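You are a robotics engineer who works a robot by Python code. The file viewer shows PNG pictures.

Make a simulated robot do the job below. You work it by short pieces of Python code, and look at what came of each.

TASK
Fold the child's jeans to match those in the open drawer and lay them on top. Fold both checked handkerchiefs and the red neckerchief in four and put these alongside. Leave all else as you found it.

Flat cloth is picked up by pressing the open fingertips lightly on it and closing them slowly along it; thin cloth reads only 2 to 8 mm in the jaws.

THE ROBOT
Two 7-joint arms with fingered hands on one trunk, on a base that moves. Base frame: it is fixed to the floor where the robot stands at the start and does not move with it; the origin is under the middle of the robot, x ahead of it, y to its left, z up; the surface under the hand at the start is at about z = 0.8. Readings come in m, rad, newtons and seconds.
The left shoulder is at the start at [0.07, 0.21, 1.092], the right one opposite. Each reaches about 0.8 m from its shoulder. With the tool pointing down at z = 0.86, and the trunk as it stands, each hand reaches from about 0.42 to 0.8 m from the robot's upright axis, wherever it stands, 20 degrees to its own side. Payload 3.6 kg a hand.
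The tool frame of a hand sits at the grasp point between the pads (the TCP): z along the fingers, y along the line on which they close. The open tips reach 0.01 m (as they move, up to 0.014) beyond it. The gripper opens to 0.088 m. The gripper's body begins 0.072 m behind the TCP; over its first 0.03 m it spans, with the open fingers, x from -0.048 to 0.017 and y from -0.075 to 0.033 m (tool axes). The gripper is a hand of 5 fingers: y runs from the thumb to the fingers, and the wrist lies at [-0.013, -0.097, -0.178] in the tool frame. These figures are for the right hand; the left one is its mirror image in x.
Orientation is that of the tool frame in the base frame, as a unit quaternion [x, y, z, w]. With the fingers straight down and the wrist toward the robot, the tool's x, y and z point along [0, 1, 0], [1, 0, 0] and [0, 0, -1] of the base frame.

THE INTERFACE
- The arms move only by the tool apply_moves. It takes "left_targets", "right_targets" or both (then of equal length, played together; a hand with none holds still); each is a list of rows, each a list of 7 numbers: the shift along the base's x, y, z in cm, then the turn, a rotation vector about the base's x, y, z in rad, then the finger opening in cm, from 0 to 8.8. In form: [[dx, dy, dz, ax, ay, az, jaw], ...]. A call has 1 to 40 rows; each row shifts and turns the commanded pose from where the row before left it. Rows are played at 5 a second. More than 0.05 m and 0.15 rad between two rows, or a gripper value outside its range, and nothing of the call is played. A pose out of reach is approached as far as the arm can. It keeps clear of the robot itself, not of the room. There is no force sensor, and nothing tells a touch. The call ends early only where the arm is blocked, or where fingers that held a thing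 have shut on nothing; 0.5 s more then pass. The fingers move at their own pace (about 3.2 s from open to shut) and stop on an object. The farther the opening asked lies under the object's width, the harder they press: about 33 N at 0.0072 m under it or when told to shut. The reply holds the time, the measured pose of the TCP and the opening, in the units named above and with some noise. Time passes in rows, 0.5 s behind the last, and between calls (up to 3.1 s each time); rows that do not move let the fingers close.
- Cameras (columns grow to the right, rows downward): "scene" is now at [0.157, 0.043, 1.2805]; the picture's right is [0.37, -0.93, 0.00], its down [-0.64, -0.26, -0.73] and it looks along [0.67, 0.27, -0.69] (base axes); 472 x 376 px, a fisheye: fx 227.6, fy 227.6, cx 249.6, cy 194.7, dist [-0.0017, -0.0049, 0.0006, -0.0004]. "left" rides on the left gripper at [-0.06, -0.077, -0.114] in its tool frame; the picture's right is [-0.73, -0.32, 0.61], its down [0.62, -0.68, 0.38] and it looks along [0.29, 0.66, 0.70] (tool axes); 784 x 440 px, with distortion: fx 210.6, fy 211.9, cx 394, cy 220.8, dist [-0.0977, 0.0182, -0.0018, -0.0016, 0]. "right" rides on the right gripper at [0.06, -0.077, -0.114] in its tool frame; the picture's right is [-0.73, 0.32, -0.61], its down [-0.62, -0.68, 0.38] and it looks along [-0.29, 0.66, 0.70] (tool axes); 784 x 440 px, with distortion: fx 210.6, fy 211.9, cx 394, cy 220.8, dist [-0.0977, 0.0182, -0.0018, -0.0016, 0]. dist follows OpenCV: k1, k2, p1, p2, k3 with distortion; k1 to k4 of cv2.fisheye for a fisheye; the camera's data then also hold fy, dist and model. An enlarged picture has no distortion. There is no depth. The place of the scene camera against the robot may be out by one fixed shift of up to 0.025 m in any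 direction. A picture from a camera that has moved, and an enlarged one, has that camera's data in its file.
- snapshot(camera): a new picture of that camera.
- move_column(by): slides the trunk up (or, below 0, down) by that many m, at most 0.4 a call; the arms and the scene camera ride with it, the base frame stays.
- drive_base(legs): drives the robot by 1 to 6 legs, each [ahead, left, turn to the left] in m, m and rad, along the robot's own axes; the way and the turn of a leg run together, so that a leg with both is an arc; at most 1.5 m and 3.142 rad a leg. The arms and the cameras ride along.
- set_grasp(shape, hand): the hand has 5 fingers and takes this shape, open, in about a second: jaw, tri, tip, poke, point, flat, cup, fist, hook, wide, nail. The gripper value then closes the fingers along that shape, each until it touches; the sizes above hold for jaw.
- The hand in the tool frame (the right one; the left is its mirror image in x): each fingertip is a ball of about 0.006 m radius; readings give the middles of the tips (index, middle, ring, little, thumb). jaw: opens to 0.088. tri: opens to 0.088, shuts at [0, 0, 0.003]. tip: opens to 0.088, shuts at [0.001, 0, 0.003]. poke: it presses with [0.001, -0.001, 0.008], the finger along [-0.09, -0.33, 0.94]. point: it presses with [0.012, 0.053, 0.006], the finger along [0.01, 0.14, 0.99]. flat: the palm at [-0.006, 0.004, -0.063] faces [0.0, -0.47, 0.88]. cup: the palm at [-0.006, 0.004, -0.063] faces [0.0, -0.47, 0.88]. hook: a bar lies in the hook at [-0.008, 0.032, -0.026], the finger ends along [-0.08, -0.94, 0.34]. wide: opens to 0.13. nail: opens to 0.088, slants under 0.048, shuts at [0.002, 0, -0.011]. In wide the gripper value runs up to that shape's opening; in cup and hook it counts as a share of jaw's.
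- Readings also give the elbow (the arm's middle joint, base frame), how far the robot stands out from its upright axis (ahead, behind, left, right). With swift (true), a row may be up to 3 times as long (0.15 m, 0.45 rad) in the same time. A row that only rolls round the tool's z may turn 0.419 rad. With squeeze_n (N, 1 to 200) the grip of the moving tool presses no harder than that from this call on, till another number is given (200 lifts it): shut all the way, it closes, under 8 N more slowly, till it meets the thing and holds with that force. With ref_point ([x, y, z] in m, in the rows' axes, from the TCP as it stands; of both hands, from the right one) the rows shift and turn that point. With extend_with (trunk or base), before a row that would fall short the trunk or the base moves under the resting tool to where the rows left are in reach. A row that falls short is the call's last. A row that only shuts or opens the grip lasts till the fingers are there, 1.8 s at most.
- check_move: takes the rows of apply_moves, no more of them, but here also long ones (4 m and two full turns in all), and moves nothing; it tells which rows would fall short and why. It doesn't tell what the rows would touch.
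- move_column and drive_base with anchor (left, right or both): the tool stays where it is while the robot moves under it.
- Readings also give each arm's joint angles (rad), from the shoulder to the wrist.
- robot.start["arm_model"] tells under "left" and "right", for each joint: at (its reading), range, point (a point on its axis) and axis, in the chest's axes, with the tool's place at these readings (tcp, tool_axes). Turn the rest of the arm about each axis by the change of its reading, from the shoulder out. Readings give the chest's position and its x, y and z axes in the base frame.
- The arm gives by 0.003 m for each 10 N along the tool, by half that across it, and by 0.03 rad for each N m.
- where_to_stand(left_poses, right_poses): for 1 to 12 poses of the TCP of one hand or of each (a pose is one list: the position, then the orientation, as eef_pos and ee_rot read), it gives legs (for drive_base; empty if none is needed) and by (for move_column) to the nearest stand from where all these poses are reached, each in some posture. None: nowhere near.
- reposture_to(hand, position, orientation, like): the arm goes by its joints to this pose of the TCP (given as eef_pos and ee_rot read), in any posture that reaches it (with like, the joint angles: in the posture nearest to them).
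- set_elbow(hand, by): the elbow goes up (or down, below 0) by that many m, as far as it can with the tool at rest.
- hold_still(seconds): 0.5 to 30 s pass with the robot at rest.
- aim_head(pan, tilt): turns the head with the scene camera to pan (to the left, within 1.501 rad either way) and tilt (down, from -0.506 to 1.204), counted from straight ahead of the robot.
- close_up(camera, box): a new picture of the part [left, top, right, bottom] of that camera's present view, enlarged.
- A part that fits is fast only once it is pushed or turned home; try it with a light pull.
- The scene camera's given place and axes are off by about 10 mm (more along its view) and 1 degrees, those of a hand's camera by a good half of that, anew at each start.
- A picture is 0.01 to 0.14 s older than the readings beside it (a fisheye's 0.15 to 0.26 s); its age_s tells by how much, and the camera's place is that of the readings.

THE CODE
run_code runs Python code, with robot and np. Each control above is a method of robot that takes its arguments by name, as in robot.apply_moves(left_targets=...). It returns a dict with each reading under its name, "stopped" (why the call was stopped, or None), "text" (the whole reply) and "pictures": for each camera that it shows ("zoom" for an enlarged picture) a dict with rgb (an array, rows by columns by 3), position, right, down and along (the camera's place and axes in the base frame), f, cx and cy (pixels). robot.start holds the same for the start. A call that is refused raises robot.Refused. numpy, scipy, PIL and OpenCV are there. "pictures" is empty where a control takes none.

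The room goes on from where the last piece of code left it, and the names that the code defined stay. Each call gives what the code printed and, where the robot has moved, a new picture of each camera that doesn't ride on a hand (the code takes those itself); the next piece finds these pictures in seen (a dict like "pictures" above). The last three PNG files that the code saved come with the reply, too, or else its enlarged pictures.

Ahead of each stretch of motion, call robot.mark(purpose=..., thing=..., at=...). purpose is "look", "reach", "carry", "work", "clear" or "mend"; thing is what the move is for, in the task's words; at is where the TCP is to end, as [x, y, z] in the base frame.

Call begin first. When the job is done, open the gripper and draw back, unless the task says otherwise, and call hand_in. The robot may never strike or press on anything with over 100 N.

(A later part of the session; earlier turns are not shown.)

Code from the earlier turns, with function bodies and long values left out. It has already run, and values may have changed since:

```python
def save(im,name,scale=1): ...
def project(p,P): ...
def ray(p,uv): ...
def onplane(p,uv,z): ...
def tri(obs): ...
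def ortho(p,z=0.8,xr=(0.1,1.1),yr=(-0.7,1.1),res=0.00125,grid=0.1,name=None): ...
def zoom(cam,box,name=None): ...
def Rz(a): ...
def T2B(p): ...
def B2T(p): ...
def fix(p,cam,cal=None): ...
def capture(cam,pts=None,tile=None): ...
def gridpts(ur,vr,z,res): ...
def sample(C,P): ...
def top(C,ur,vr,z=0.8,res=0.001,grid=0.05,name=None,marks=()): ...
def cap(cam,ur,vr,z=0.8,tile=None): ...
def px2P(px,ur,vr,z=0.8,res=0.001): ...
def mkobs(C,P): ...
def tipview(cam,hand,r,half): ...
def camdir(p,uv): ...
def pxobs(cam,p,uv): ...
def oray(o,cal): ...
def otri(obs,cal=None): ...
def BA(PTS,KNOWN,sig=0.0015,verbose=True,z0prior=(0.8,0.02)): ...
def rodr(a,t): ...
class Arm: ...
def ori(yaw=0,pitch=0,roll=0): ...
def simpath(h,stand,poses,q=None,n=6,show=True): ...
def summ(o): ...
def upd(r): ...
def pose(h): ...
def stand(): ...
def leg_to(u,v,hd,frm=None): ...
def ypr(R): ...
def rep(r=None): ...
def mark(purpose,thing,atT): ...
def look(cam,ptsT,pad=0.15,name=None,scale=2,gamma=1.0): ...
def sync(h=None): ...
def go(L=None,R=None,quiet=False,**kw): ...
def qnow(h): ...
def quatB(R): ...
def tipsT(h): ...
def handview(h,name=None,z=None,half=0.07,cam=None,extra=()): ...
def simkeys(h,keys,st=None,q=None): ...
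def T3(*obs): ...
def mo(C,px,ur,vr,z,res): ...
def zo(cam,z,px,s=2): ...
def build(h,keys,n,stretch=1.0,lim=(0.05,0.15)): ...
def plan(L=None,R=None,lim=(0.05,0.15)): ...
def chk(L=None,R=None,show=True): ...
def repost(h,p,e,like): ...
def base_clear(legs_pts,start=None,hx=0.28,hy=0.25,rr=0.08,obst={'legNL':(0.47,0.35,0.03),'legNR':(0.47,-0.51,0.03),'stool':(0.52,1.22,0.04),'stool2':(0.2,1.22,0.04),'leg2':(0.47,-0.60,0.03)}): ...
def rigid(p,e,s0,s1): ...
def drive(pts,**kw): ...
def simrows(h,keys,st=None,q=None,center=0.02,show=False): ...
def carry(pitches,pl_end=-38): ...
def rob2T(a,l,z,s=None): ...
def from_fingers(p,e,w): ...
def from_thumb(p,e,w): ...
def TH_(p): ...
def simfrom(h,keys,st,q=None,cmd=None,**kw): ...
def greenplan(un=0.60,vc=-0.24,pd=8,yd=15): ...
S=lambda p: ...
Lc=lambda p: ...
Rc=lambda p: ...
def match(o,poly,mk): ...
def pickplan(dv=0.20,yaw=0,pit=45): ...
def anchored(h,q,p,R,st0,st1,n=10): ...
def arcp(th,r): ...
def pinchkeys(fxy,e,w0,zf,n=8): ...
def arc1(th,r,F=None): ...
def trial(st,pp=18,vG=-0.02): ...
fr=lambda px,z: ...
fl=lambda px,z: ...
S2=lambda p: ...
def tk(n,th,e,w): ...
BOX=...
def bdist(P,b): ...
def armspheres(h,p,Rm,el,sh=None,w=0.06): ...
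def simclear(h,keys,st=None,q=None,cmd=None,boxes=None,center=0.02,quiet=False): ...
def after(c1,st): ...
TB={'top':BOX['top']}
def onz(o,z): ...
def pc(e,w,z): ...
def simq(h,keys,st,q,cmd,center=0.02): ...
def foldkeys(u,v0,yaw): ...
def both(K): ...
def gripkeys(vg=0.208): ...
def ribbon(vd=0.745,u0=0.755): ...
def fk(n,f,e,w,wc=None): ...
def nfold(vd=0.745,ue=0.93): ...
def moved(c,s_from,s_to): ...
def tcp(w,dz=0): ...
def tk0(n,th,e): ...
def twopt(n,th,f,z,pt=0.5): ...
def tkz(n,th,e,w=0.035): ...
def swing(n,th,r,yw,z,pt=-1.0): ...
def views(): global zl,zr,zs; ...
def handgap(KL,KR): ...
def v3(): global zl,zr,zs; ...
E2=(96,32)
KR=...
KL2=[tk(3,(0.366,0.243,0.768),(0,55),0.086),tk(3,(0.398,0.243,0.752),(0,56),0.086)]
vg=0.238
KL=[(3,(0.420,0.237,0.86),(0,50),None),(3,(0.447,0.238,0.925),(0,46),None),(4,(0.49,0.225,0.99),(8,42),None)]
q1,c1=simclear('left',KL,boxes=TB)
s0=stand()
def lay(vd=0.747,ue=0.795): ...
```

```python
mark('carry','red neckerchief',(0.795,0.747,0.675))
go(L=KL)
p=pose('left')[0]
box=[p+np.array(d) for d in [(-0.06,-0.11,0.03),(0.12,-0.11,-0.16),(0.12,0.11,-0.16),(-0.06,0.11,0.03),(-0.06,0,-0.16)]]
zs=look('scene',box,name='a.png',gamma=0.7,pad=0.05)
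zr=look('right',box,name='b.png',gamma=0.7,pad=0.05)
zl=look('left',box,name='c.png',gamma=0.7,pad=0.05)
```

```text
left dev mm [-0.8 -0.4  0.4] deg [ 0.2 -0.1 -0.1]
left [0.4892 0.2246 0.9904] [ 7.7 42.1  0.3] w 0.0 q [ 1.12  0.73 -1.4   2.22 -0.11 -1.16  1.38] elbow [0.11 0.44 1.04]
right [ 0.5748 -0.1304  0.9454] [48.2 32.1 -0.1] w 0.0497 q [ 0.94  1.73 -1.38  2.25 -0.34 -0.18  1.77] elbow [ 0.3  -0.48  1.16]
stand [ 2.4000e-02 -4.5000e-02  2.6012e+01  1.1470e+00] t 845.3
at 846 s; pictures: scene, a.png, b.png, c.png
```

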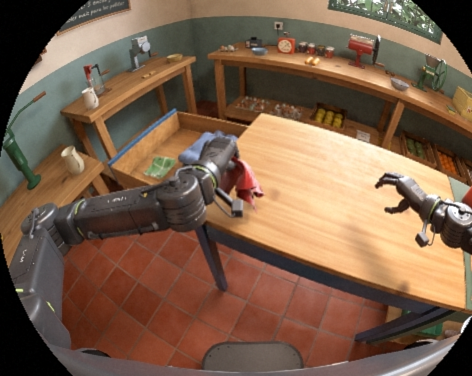

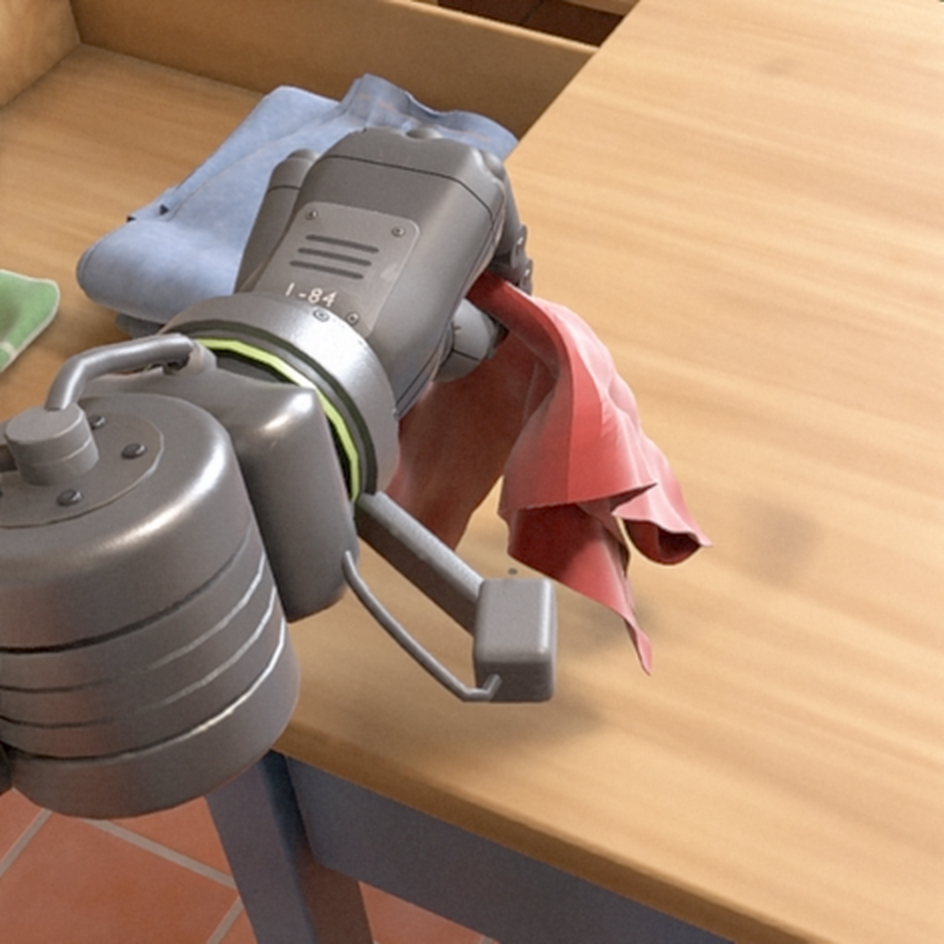

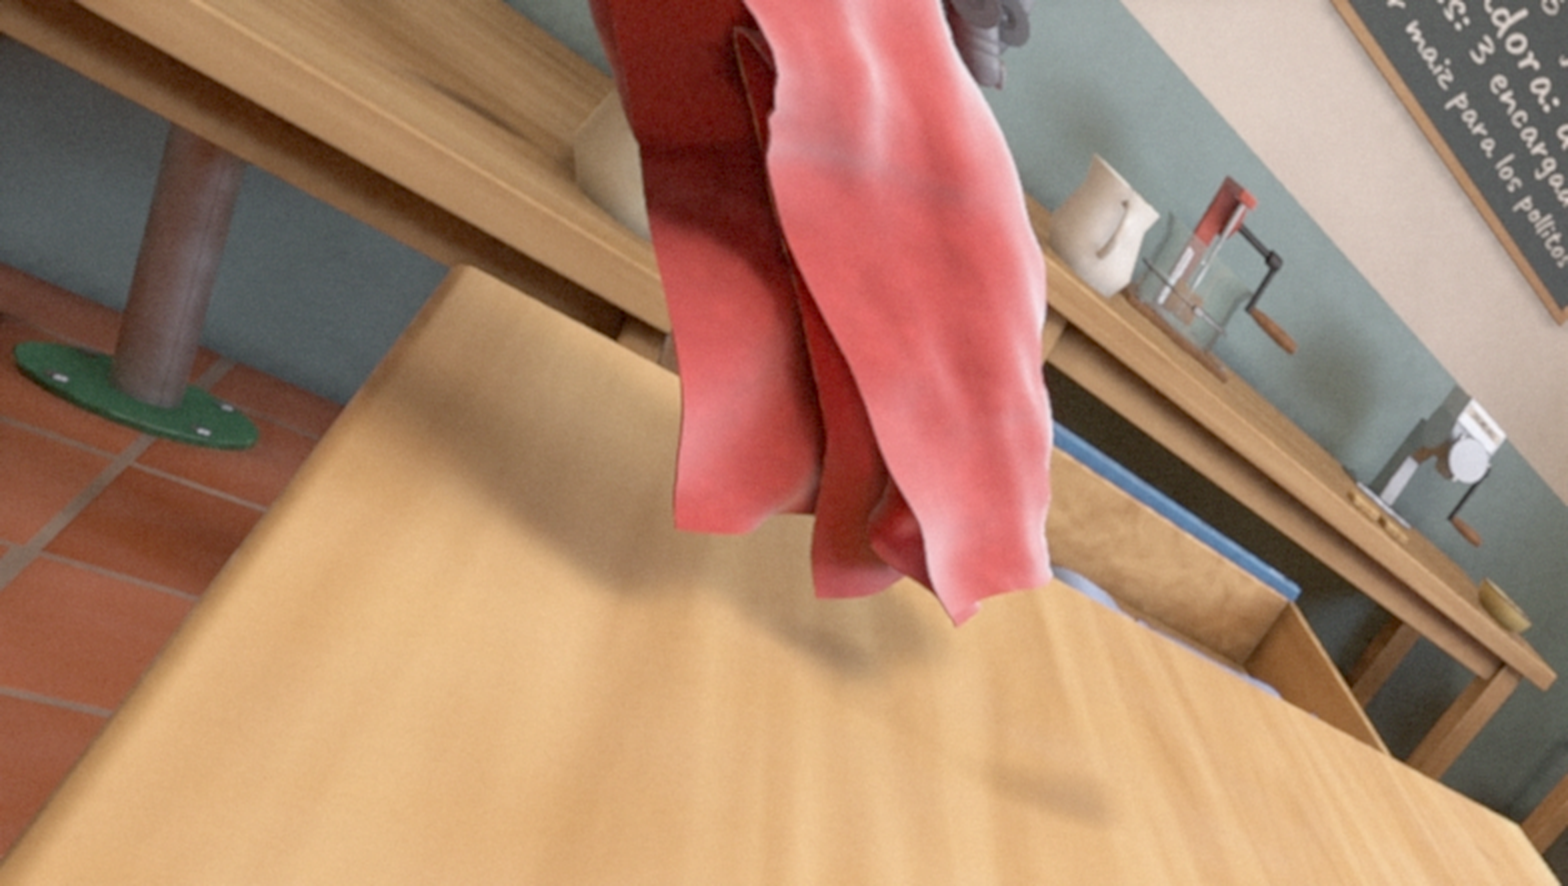

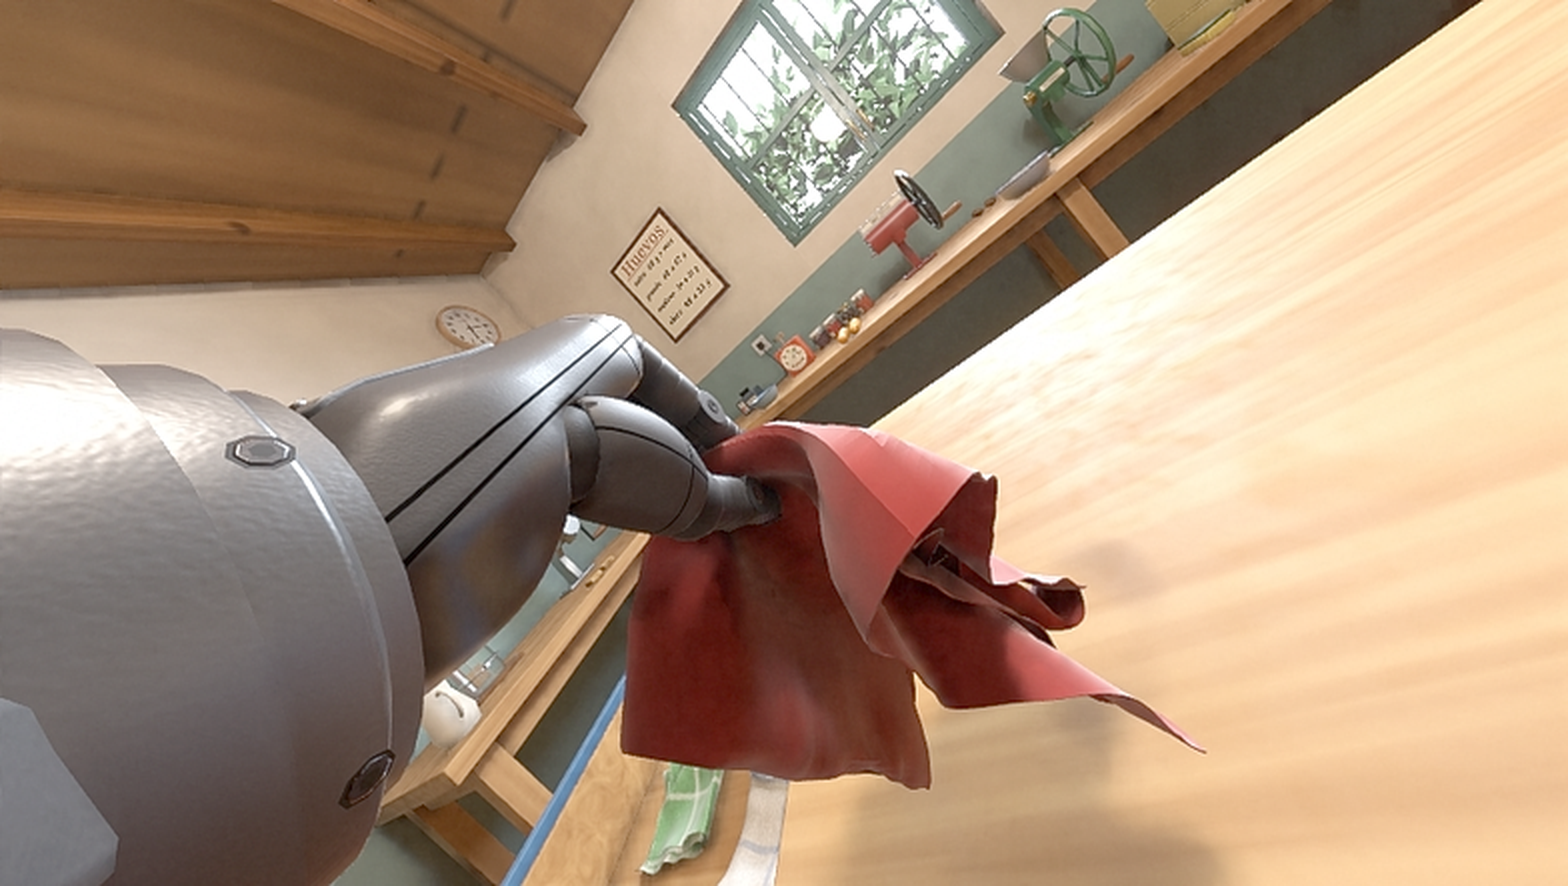

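```python
print('D',T3(S((650,676)),Lc((1207,752)),Rc((675,528))),'B',T3(S((712,546)),Lc((1086,587)),Rc((958,626))),'foldR',T3(S((499,512)),Lc((868,640))))
print(base_clear([(0.08,0.51,0),(0.135,0.585,0)]))
drive([(0.08,0.51,0),(0.135,0.585,0)])
p=pose('left')[0]
zs=look('scene',[(0.49,0.39,0.65),(0.98,0.39,0.75),(0.98,0.87,0.75),(0.49,0.87,0.75),p],name='a.png',gamma=0.7,pad=0.03)
box=[p+np.array(d) for d in [(-0.06,-0.11,0.03),(0.12,-0.11,-0.16),(0.12,0.11,-0.16),(-0.06,0.11,0.03),(-0.06,0,-0.16)]]
zl=look('left',box,name='c.png',gamma=0.7,pad=0.3)
```

```text
D (array([0.477, 0.163, 0.837]), array([2. , 1.5, 0.6])) B (array([0.54 , 0.164, 0.845]), array([2.2, 1.1, 1.1])) foldR (array([0.42 , 0.188, 0.971]), array([0.7, 0.7]))
([[0.1805089332034203, 0.5326900025224165, -0.454], [0.05500000000000001, 0.07499999999999996, 0.0]], {'legNL': 0.04, 'legNR': 0.342, 'stool': 0.38, 'stool2': 0.345, 'leg2': 0.424})
{'legNL': 0.04, 'legNR': 0.342, 'stool': 0.38, 'stool2': 0.345, 'leg2': 0.424}
left [0.6718 0.6186 0.9901] [-18.3  42.1   0.3] w 0.0 q [ 1.12  0.73 -1.4   2.22 -0.11 -1.16  1.38] elbow [0.43 0.98 1.04]
right [0.5926 0.262  0.9453] [22.3 32.1 -0.1] w 0.0497 q [ 0.94  1.73 -1.38  2.25 -0.34 -0.18  1.77] elbow [0.19 0.06 1.16]
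stand [ 0.135  0.583 -0.115  1.147] t 850.5
at 853 s; pictures: scene, a.png, c.png
```

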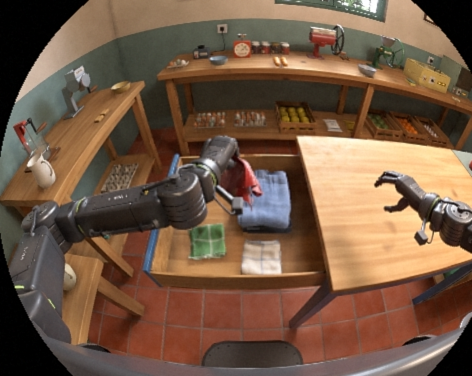

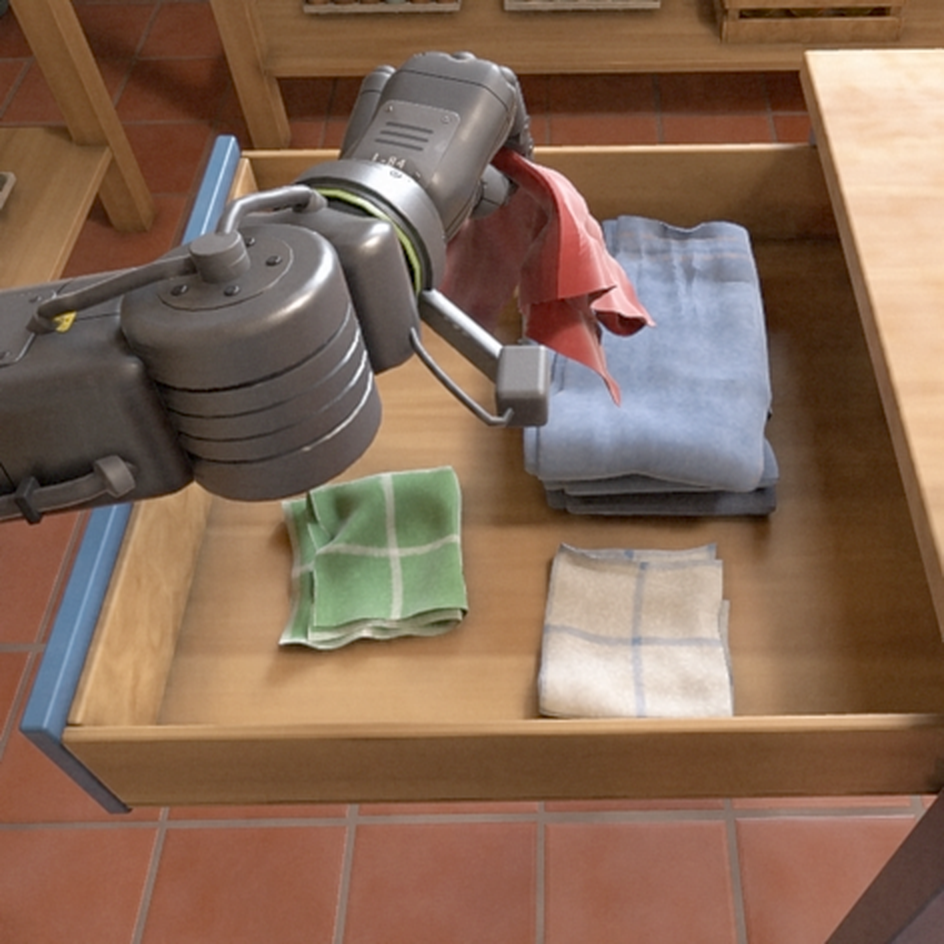

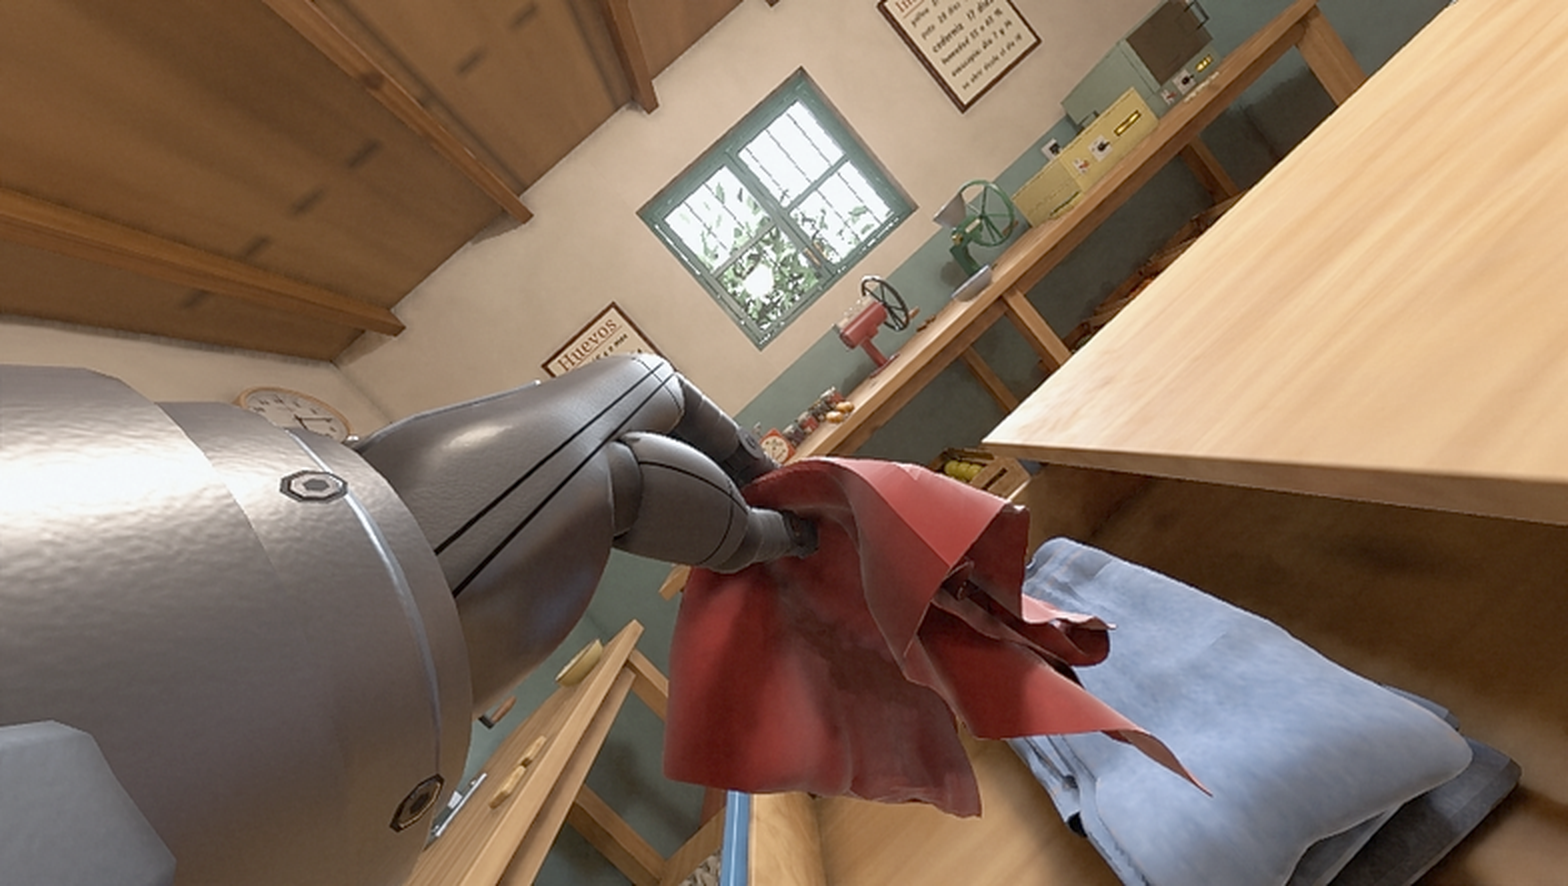

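```python
vd=0.748
for ut in (0.94,0.93,0.92):
    K1=[(7,(ut-0.03,vd-0.015,0.93),(-2,44),None),(4,(ut,vd,0.825),(0,46),None)]
    K2=[(2,(ut-0.012,vd,0.798),(0,46),None),(3,(ut-0.055,vd,0.772),(0,46),None),(3,(ut-0.10,vd,0.745),(0,45),None)]
    K3=[(3,(ut-0.13,vd,0.715),(0,43),None),(3,(ut-0.14,vd,0.678),(0,36),None)]
    simclear('left',K1+K2+K3,boxes=BOX); chk(L=K1+K2+K3)
print(BOX)
print('green far',onz(S((452,467)),0.655),onz(S((380,473)),0.655),'jeans',onz(S((527,470)),0.71))
```

```text
left [ 0.14  0.58 -0.11  1.15] err 0.014 margin 0.07 j4 q6 -1.09..-0.34 q [ 0.52  0.25 -0.77  0.89 -1.14 -0.39  1.85] el [0.37 0.85 0.9 ] {'near': (np.float64(0.019), 'fore', 24), 'front': (np.float64(0.031), 'fore', 24), 'jeans': (0.03, 'cam', 24)}
check (25 rows): left hand would fall short: row 12 (row 12: the arm is stretched; short by 0.016 m and 0.0 rad; another posture of the arm reaches the last pose; with extend_with the robot looks for a place from which the rows are in reach)
left [ 0.14  0.58 -0.11  1.15] err 0.000 margin 0.26 j4 q6 -1.09..-0.37 q [ 0.62  0.37 -1.15  0.96 -0.94 -0.56  1.99] el [0.39 0.88 0.92] {'near': (np.float64(0.025), 'fore', 24), 'front': (np.float64(0.026), 'fore', 24), 'jeans': (0.035, 'cam', 24)}
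check (25 rows): every row is in reach
left [ 0.14  0.58 -0.11  1.15] err 0.000 margin 0.32 j6 q6 -1.10..-0.42 q [ 0.62  0.41 -1.2   1.02 -0.9  -0.61  1.99] el [0.38 0.89 0.92] {'near': (np.float64(0.023), 'fore', 24), 'front': (np.float64(0.024), 'fore', 24), 'jeans': (0.04, 'cam', 24)}
check (25 rows): every row is in reach
{'near': ((0.478, 0.39, 0.62), (0.494, 0.885, 0.752)), 'far': ((0.972, 0.39, 0.62), (0.99, 0.885, 0.752)), 'front': ((0.46, 0.863, 0.61), (1.01, 0.9, 0.772)), 'table': ((0.424, -0.547, 0.66), (1.047, 0.39, 0.8)), 'jeans': ((0.68, 0.445, 0.64), (0.92, 0.63, 0.72)), 'top': ((0.424, -1.5, 0.66), (1.047, 0.39, 0.8))}
green far [0.723 0.683 0.655] [0.718 0.737 0.655] jeans [0.683 0.623 0.71 ]
at 853 s; pictures: scene
```

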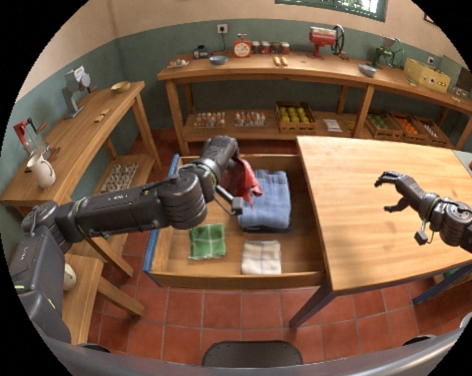

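```python
ut=0.93
K1=[(7,(ut-0.03,vd-0.015,0.93),(-2,44),None),(4,(ut-0.003,vd,0.822),(0,46),None)]
go(L=K1)
def v2(g=0.7):
    global zs,zl
    zs=look('scene',[(0.70,0.62,0.65),(0.98,0.62,0.65),(0.98,0.87,0.75),(0.70,0.87,0.65),pose('left')[0]],name='a.png',gamma=g,pad=0.05)
    zl=look('left',[(0.74,0.63,0.65),(0.98,0.63,0.65),(0.98,0.86,0.65),(0.74,0.86,0.65),pose('left')[0]],name='c.png',gamma=g,pad=0.1)
v2()
```

```text
left dev mm [-0.2  0.6 -0.7] deg [ 0.1  0.2 -0.1]
left [0.9268 0.7486 0.8213] [-0.3 45.8  0.2] w 0.0 q [ 1.    0.2  -1.22  0.55 -1.06 -0.4   2.22] elbow [0.47 0.83 0.99]
right [0.5926 0.2621 0.9454] [22.3 32.1 -0.1] w 0.0497 q [ 0.95  1.73 -1.39  2.25 -0.35 -0.18  1.78] elbow [0.19 0.06 1.16]
stand [ 0.135  0.583 -0.115  1.147] t 856.1
at 857 s; pictures: scene, a.png, c.png
```

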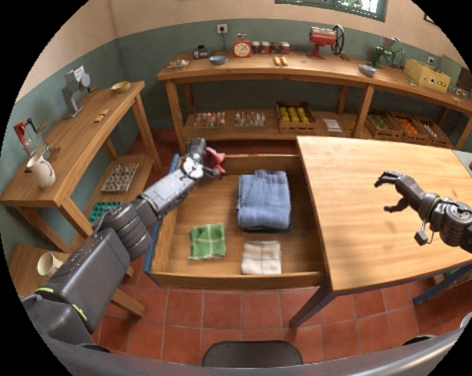

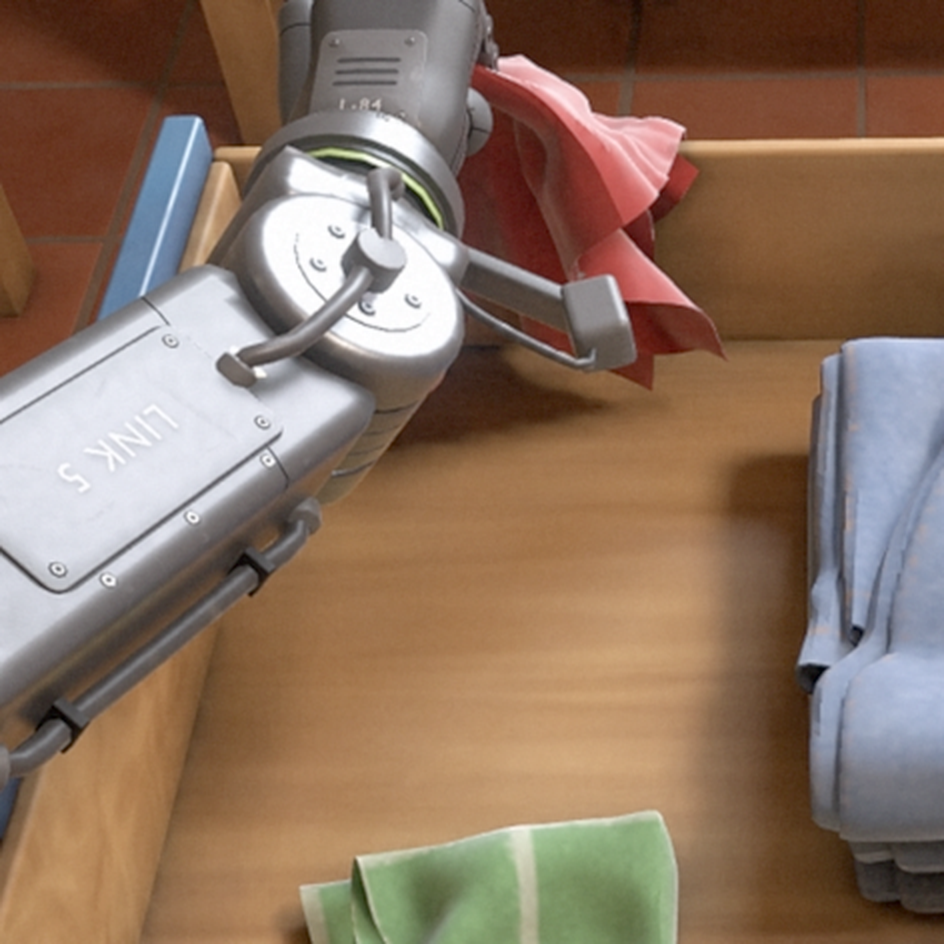

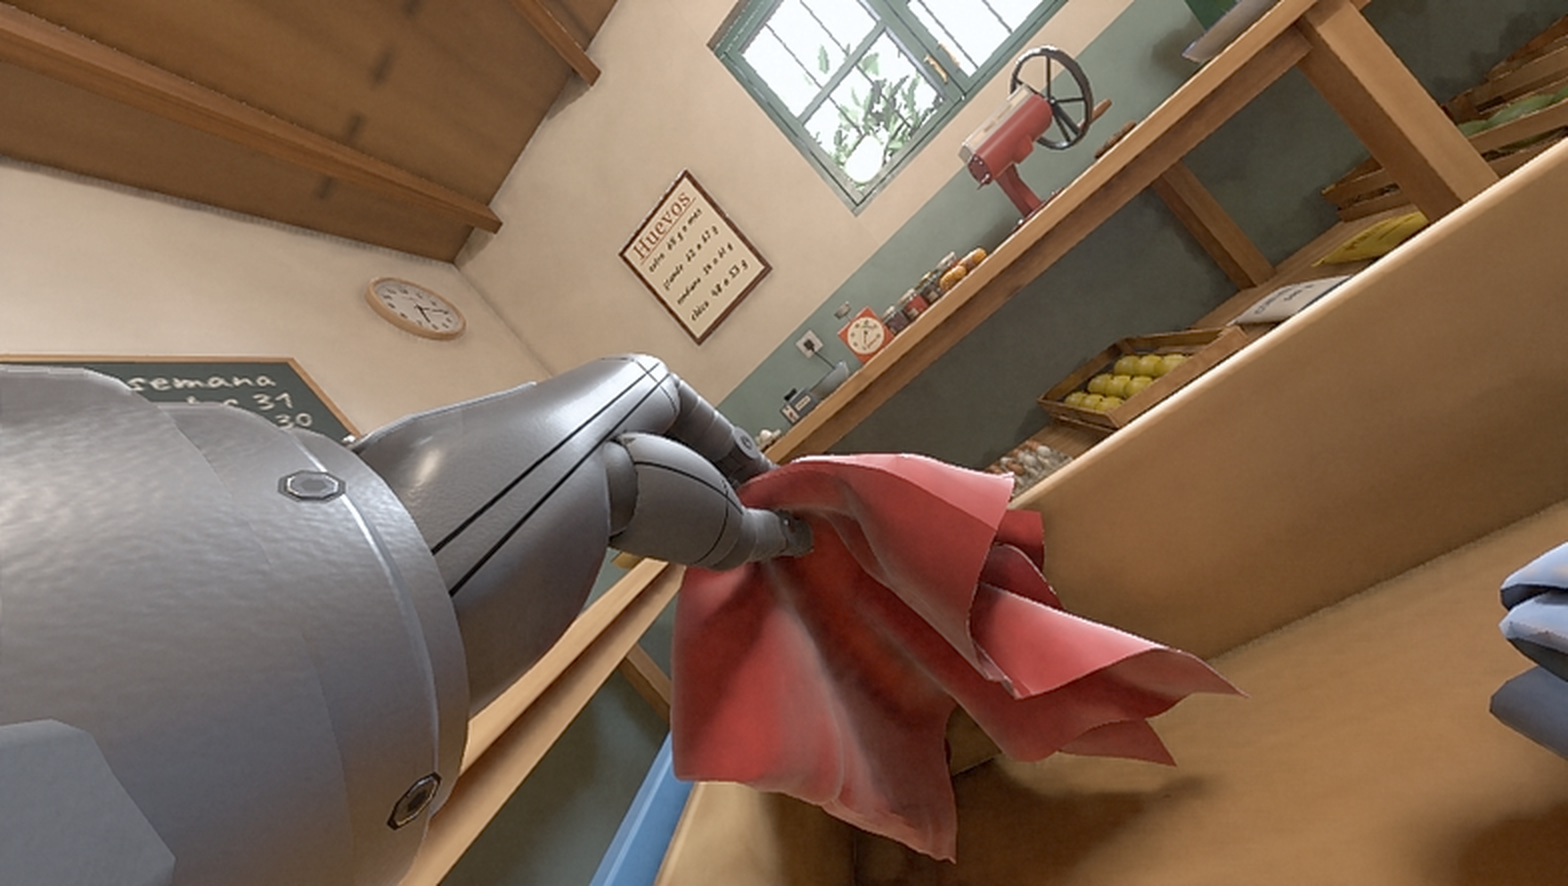

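```python
print('D',T3(S((727,360)),Lc((1248,697))),'A',T3(S((651,390)),Lc((1176,765))))
print('B?',T3(S((685,127)),Lc((1014,475))),'C?',T3(S((698,171)),Lc((1043,512))))
print('foldR',T3(S((575,265)),Lc((985,675))),T3(S((578,275)),Lc((1015,697))))
print('low spine',onz(Lc((955,862)),0.68),onz(Lc((955,862)),0.67))
zs=look('scene',[(0.88,0.66,0.65),(0.99,0.66,0.65),(0.99,0.78,0.82),(0.88,0.78,0.82)],name='a.png',gamma=0.7,pad=0.05)
zr=look('right',[(0.85,0.66,0.65),(0.99,0.66,0.65),(0.99,0.85,0.85),(0.85,0.85,0.85)],name='b.png',gamma=0.7,pad=0.3)
```

```text
D (array([0.926, 0.667, 0.68 ]), array([0.2, 0.2])) A (array([0.932, 0.7  , 0.658]), array([0.8, 0.8]))
B? (array([0.961, 0.676, 0.77 ]), array([2.8, 2.8])) C? (array([0.963, 0.674, 0.748]), array([0.6, 0.6]))
foldR (array([0.876, 0.713, 0.774]), array([3.1, 3.1])) (array([0.818, 0.698, 0.822]), array([3.5, 3.5]))
low spine [0.912 0.783 0.68 ] [0.919 0.789 0.67 ]
at 857 s; pictures: a.png, b.png
```

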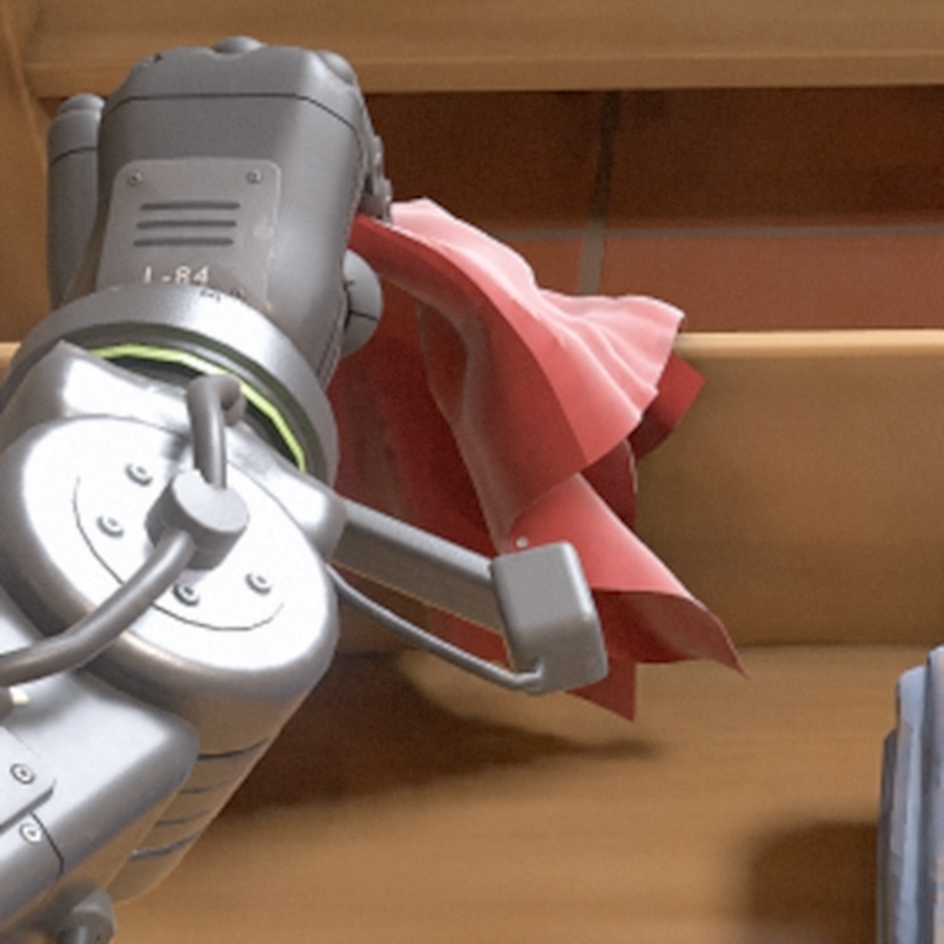

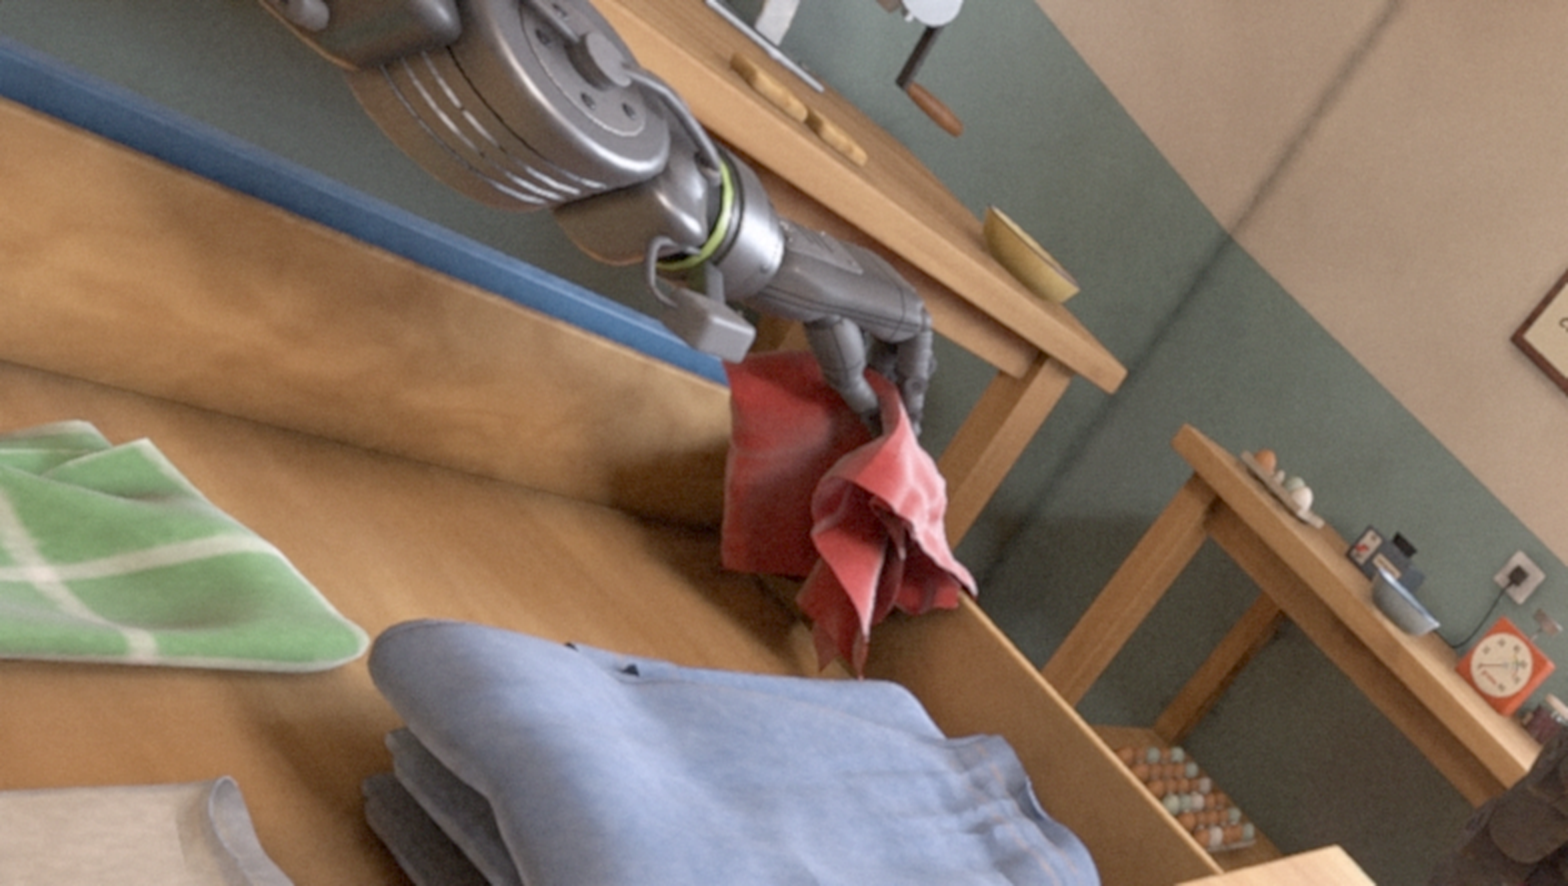

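```python
print('left lower',T3(Lc((678,778)),Rc((724,570))),'left upper',match(Rc((726,362)),[(683,568),(673,640),(673,720)],Lc), 'low2',match(Lc((955,862)),[(724,570),(800,578),(800,600),(820,670)],Rc))
go(L=[(3,(0.902,vd,0.820),(0,48),None)])
def v3d(g=0.7):
    global zs,zl,zr
    p=pose('left')[0]
    zs=look('scene',[(0.74,0.63,0.65),(0.98,0.63,0.65),(0.98,0.86,0.70),(0.74,0.86,0.65),p],name='a.png',gamma=g,pad=0.03)
    zr=look('right',[(0.76,0.66,0.65),(0.99,0.66,0.65),(0.99,0.85,0.75),(0.76,0.85,0.75),p],name='b.png',gamma=g,pad=0.1)
    zl=look('left',[(0.76,0.63,0.65),(0.98,0.63,0.65),(0.98,0.86,0.65),(0.76,0.86,0.65),p],name='c.png',gamma=g,pad=0.1)
v3d()
```

```text
left lower (array([0.422, 0.198, 1.062]), array([26.5, 26.5])) left upper (array([0.757, 0.654, 0.852]), array([1.6, 1.6])) low2 (array([0.924, 0.793, 0.663]), array([0.1, 0.1]))
left dev mm [-1.4  0.3 -0.4] deg [0.2 0.3 0. ]
left [0.9006 0.7483 0.8196] [-0.2 47.7  0.2] w 0.0 q [ 0.92  0.32 -1.19  0.83 -0.95 -0.52  2.05] elbow [0.45 0.86 0.97]
right [0.5926 0.2621 0.9455] [22.3 32.1 -0.1] w 0.0497 q [ 0.95  1.73 -1.39  2.25 -0.35 -0.18  1.78] elbow [0.19 0.06 1.16]
stand [ 0.135  0.583 -0.115  1.147] t 858.2
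at 858 s; pictures: scene, a.png, b.png, c.png
```

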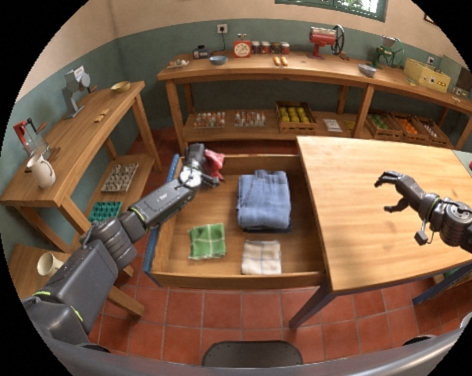

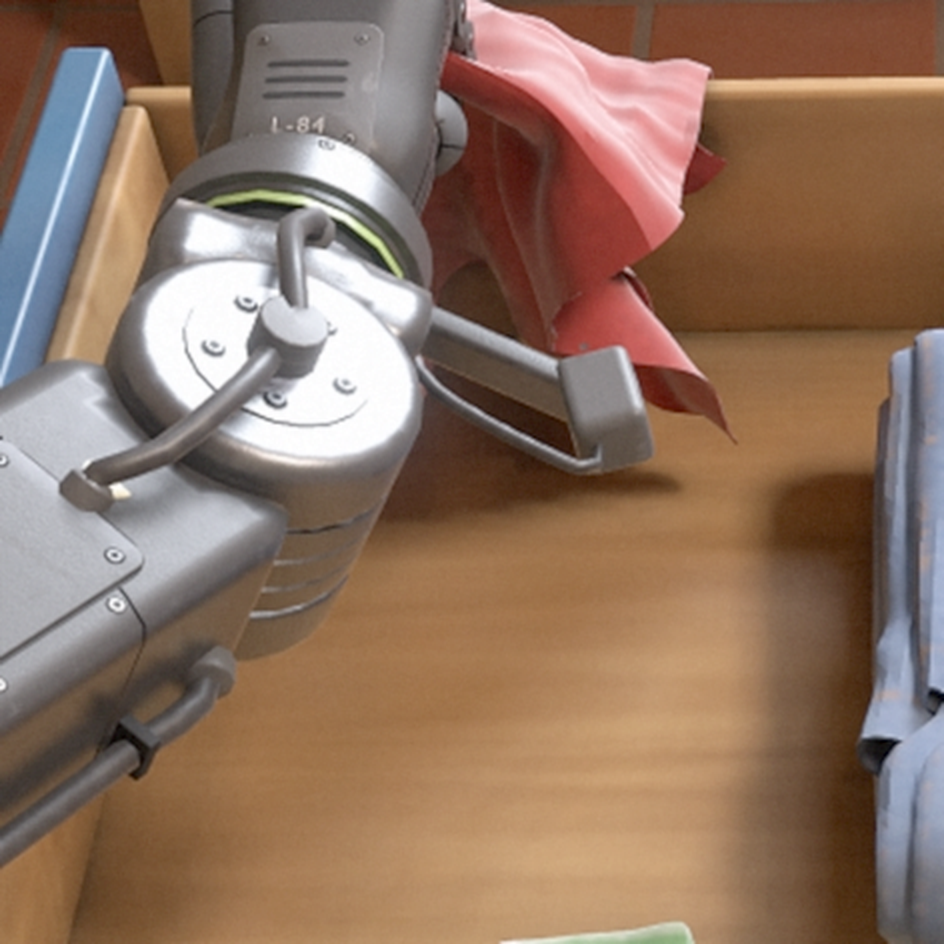

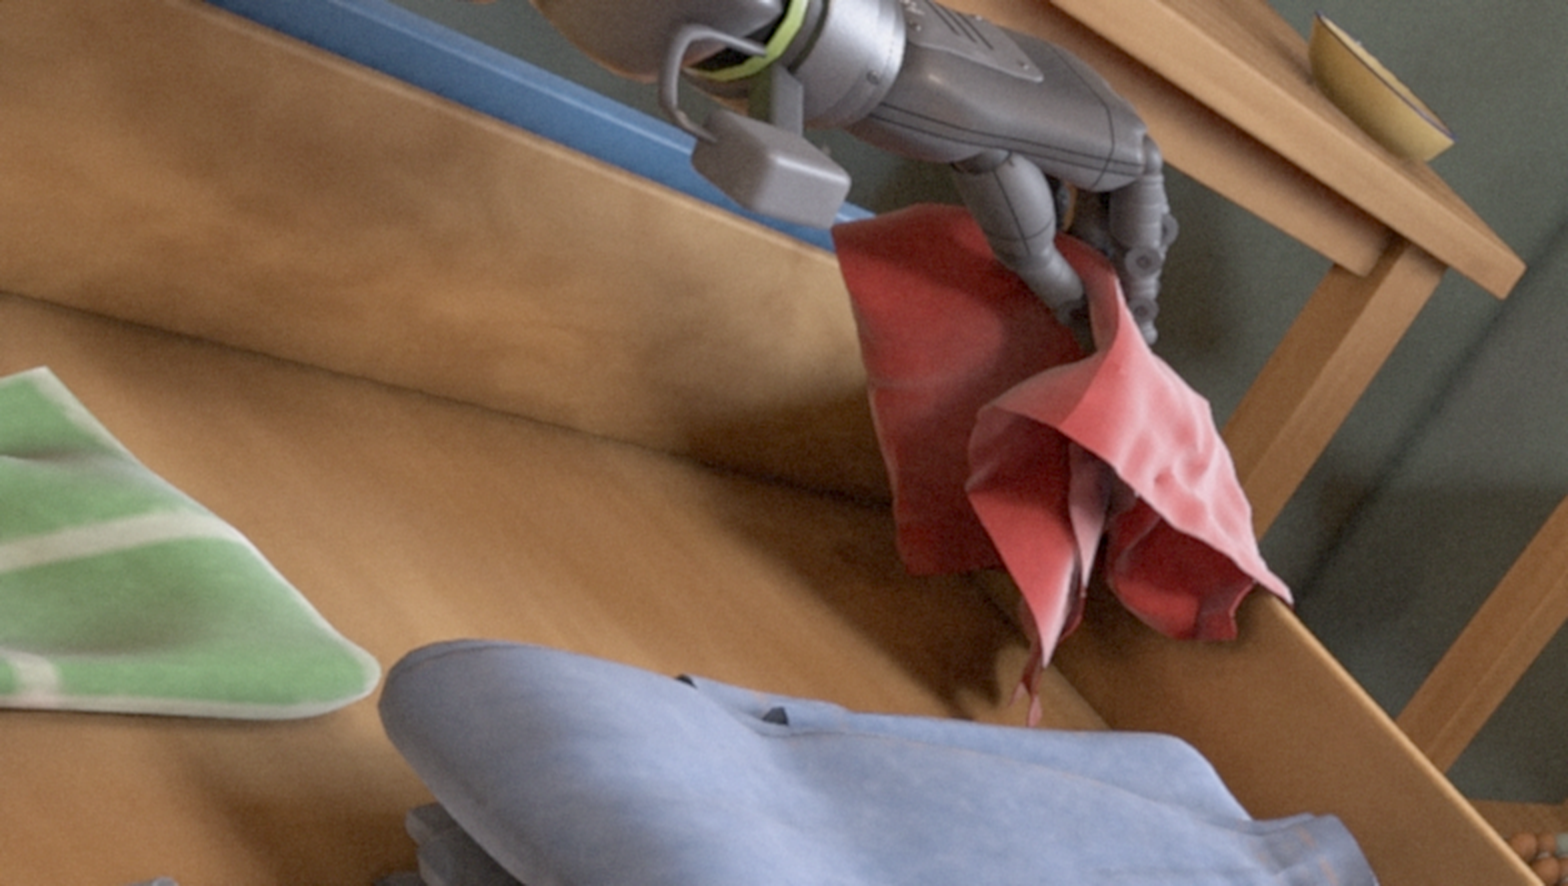

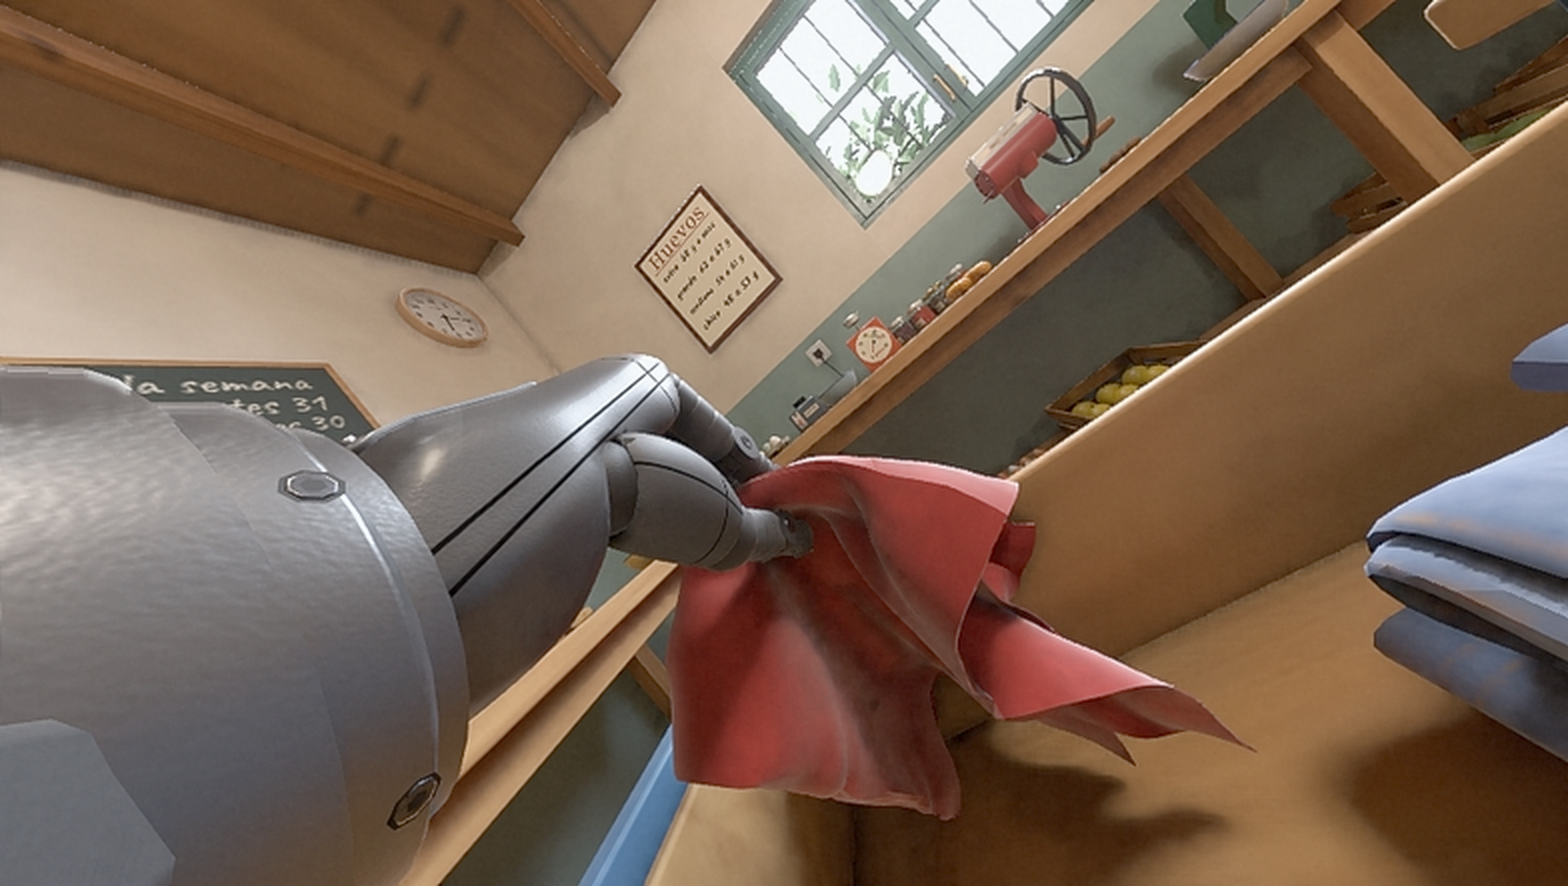

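```python
K2=[(2,(0.916,vd,0.812),(0,48),None),(2,(0.903,vd,0.795),(0,48),None),(3,(0.868,vd,0.772),(0,48),None),(3,(0.835,vd,0.748),(0,47),None)]
K3=[(3,(0.80,vd,0.712),(0,44),None),(3,(0.785,vd,0.678),(0,36),None)]
simclear('left',K2+K3,boxes=BOX)
if chk(L=K2+K3):
    go(L=K2); v3d()
```

```text
left [ 0.14  0.58 -0.11  1.15] err 0.000 margin 0.50 j4 q6 -0.66..-0.45 q [ 0.63  0.39 -1.18  0.99 -0.92 -0.59  2.  ] el [0.39 0.88 0.92] {'near': (np.float64(0.024), 'fore', 15), 'front': (np.float64(0.025), 'fore', 14), 'jeans': (0.036, 'cam', 12)}
check (16 rows): every row is in reach
left dev mm [-1.4  0.6  0.5] deg [ 0.2 -0.2  0.1]
left [0.8336 0.7486 0.7485] [-0.1 47.2  0.3] w 0.0 q [ 0.74  0.4  -1.23  0.98 -1.07 -0.66  2.15] elbow [0.41 0.89 0.94]
right [0.5926 0.2621 0.9453] [22.2 32.  -0.1] w 0.0497 q [ 0.94  1.73 -1.38  2.25 -0.34 -0.18  1.77] elbow [0.19 0.06 1.16]
stand [ 0.135  0.583 -0.115  1.146] t 861.0
at 861 s; pictures: scene, a.png, b.png, c.png
```

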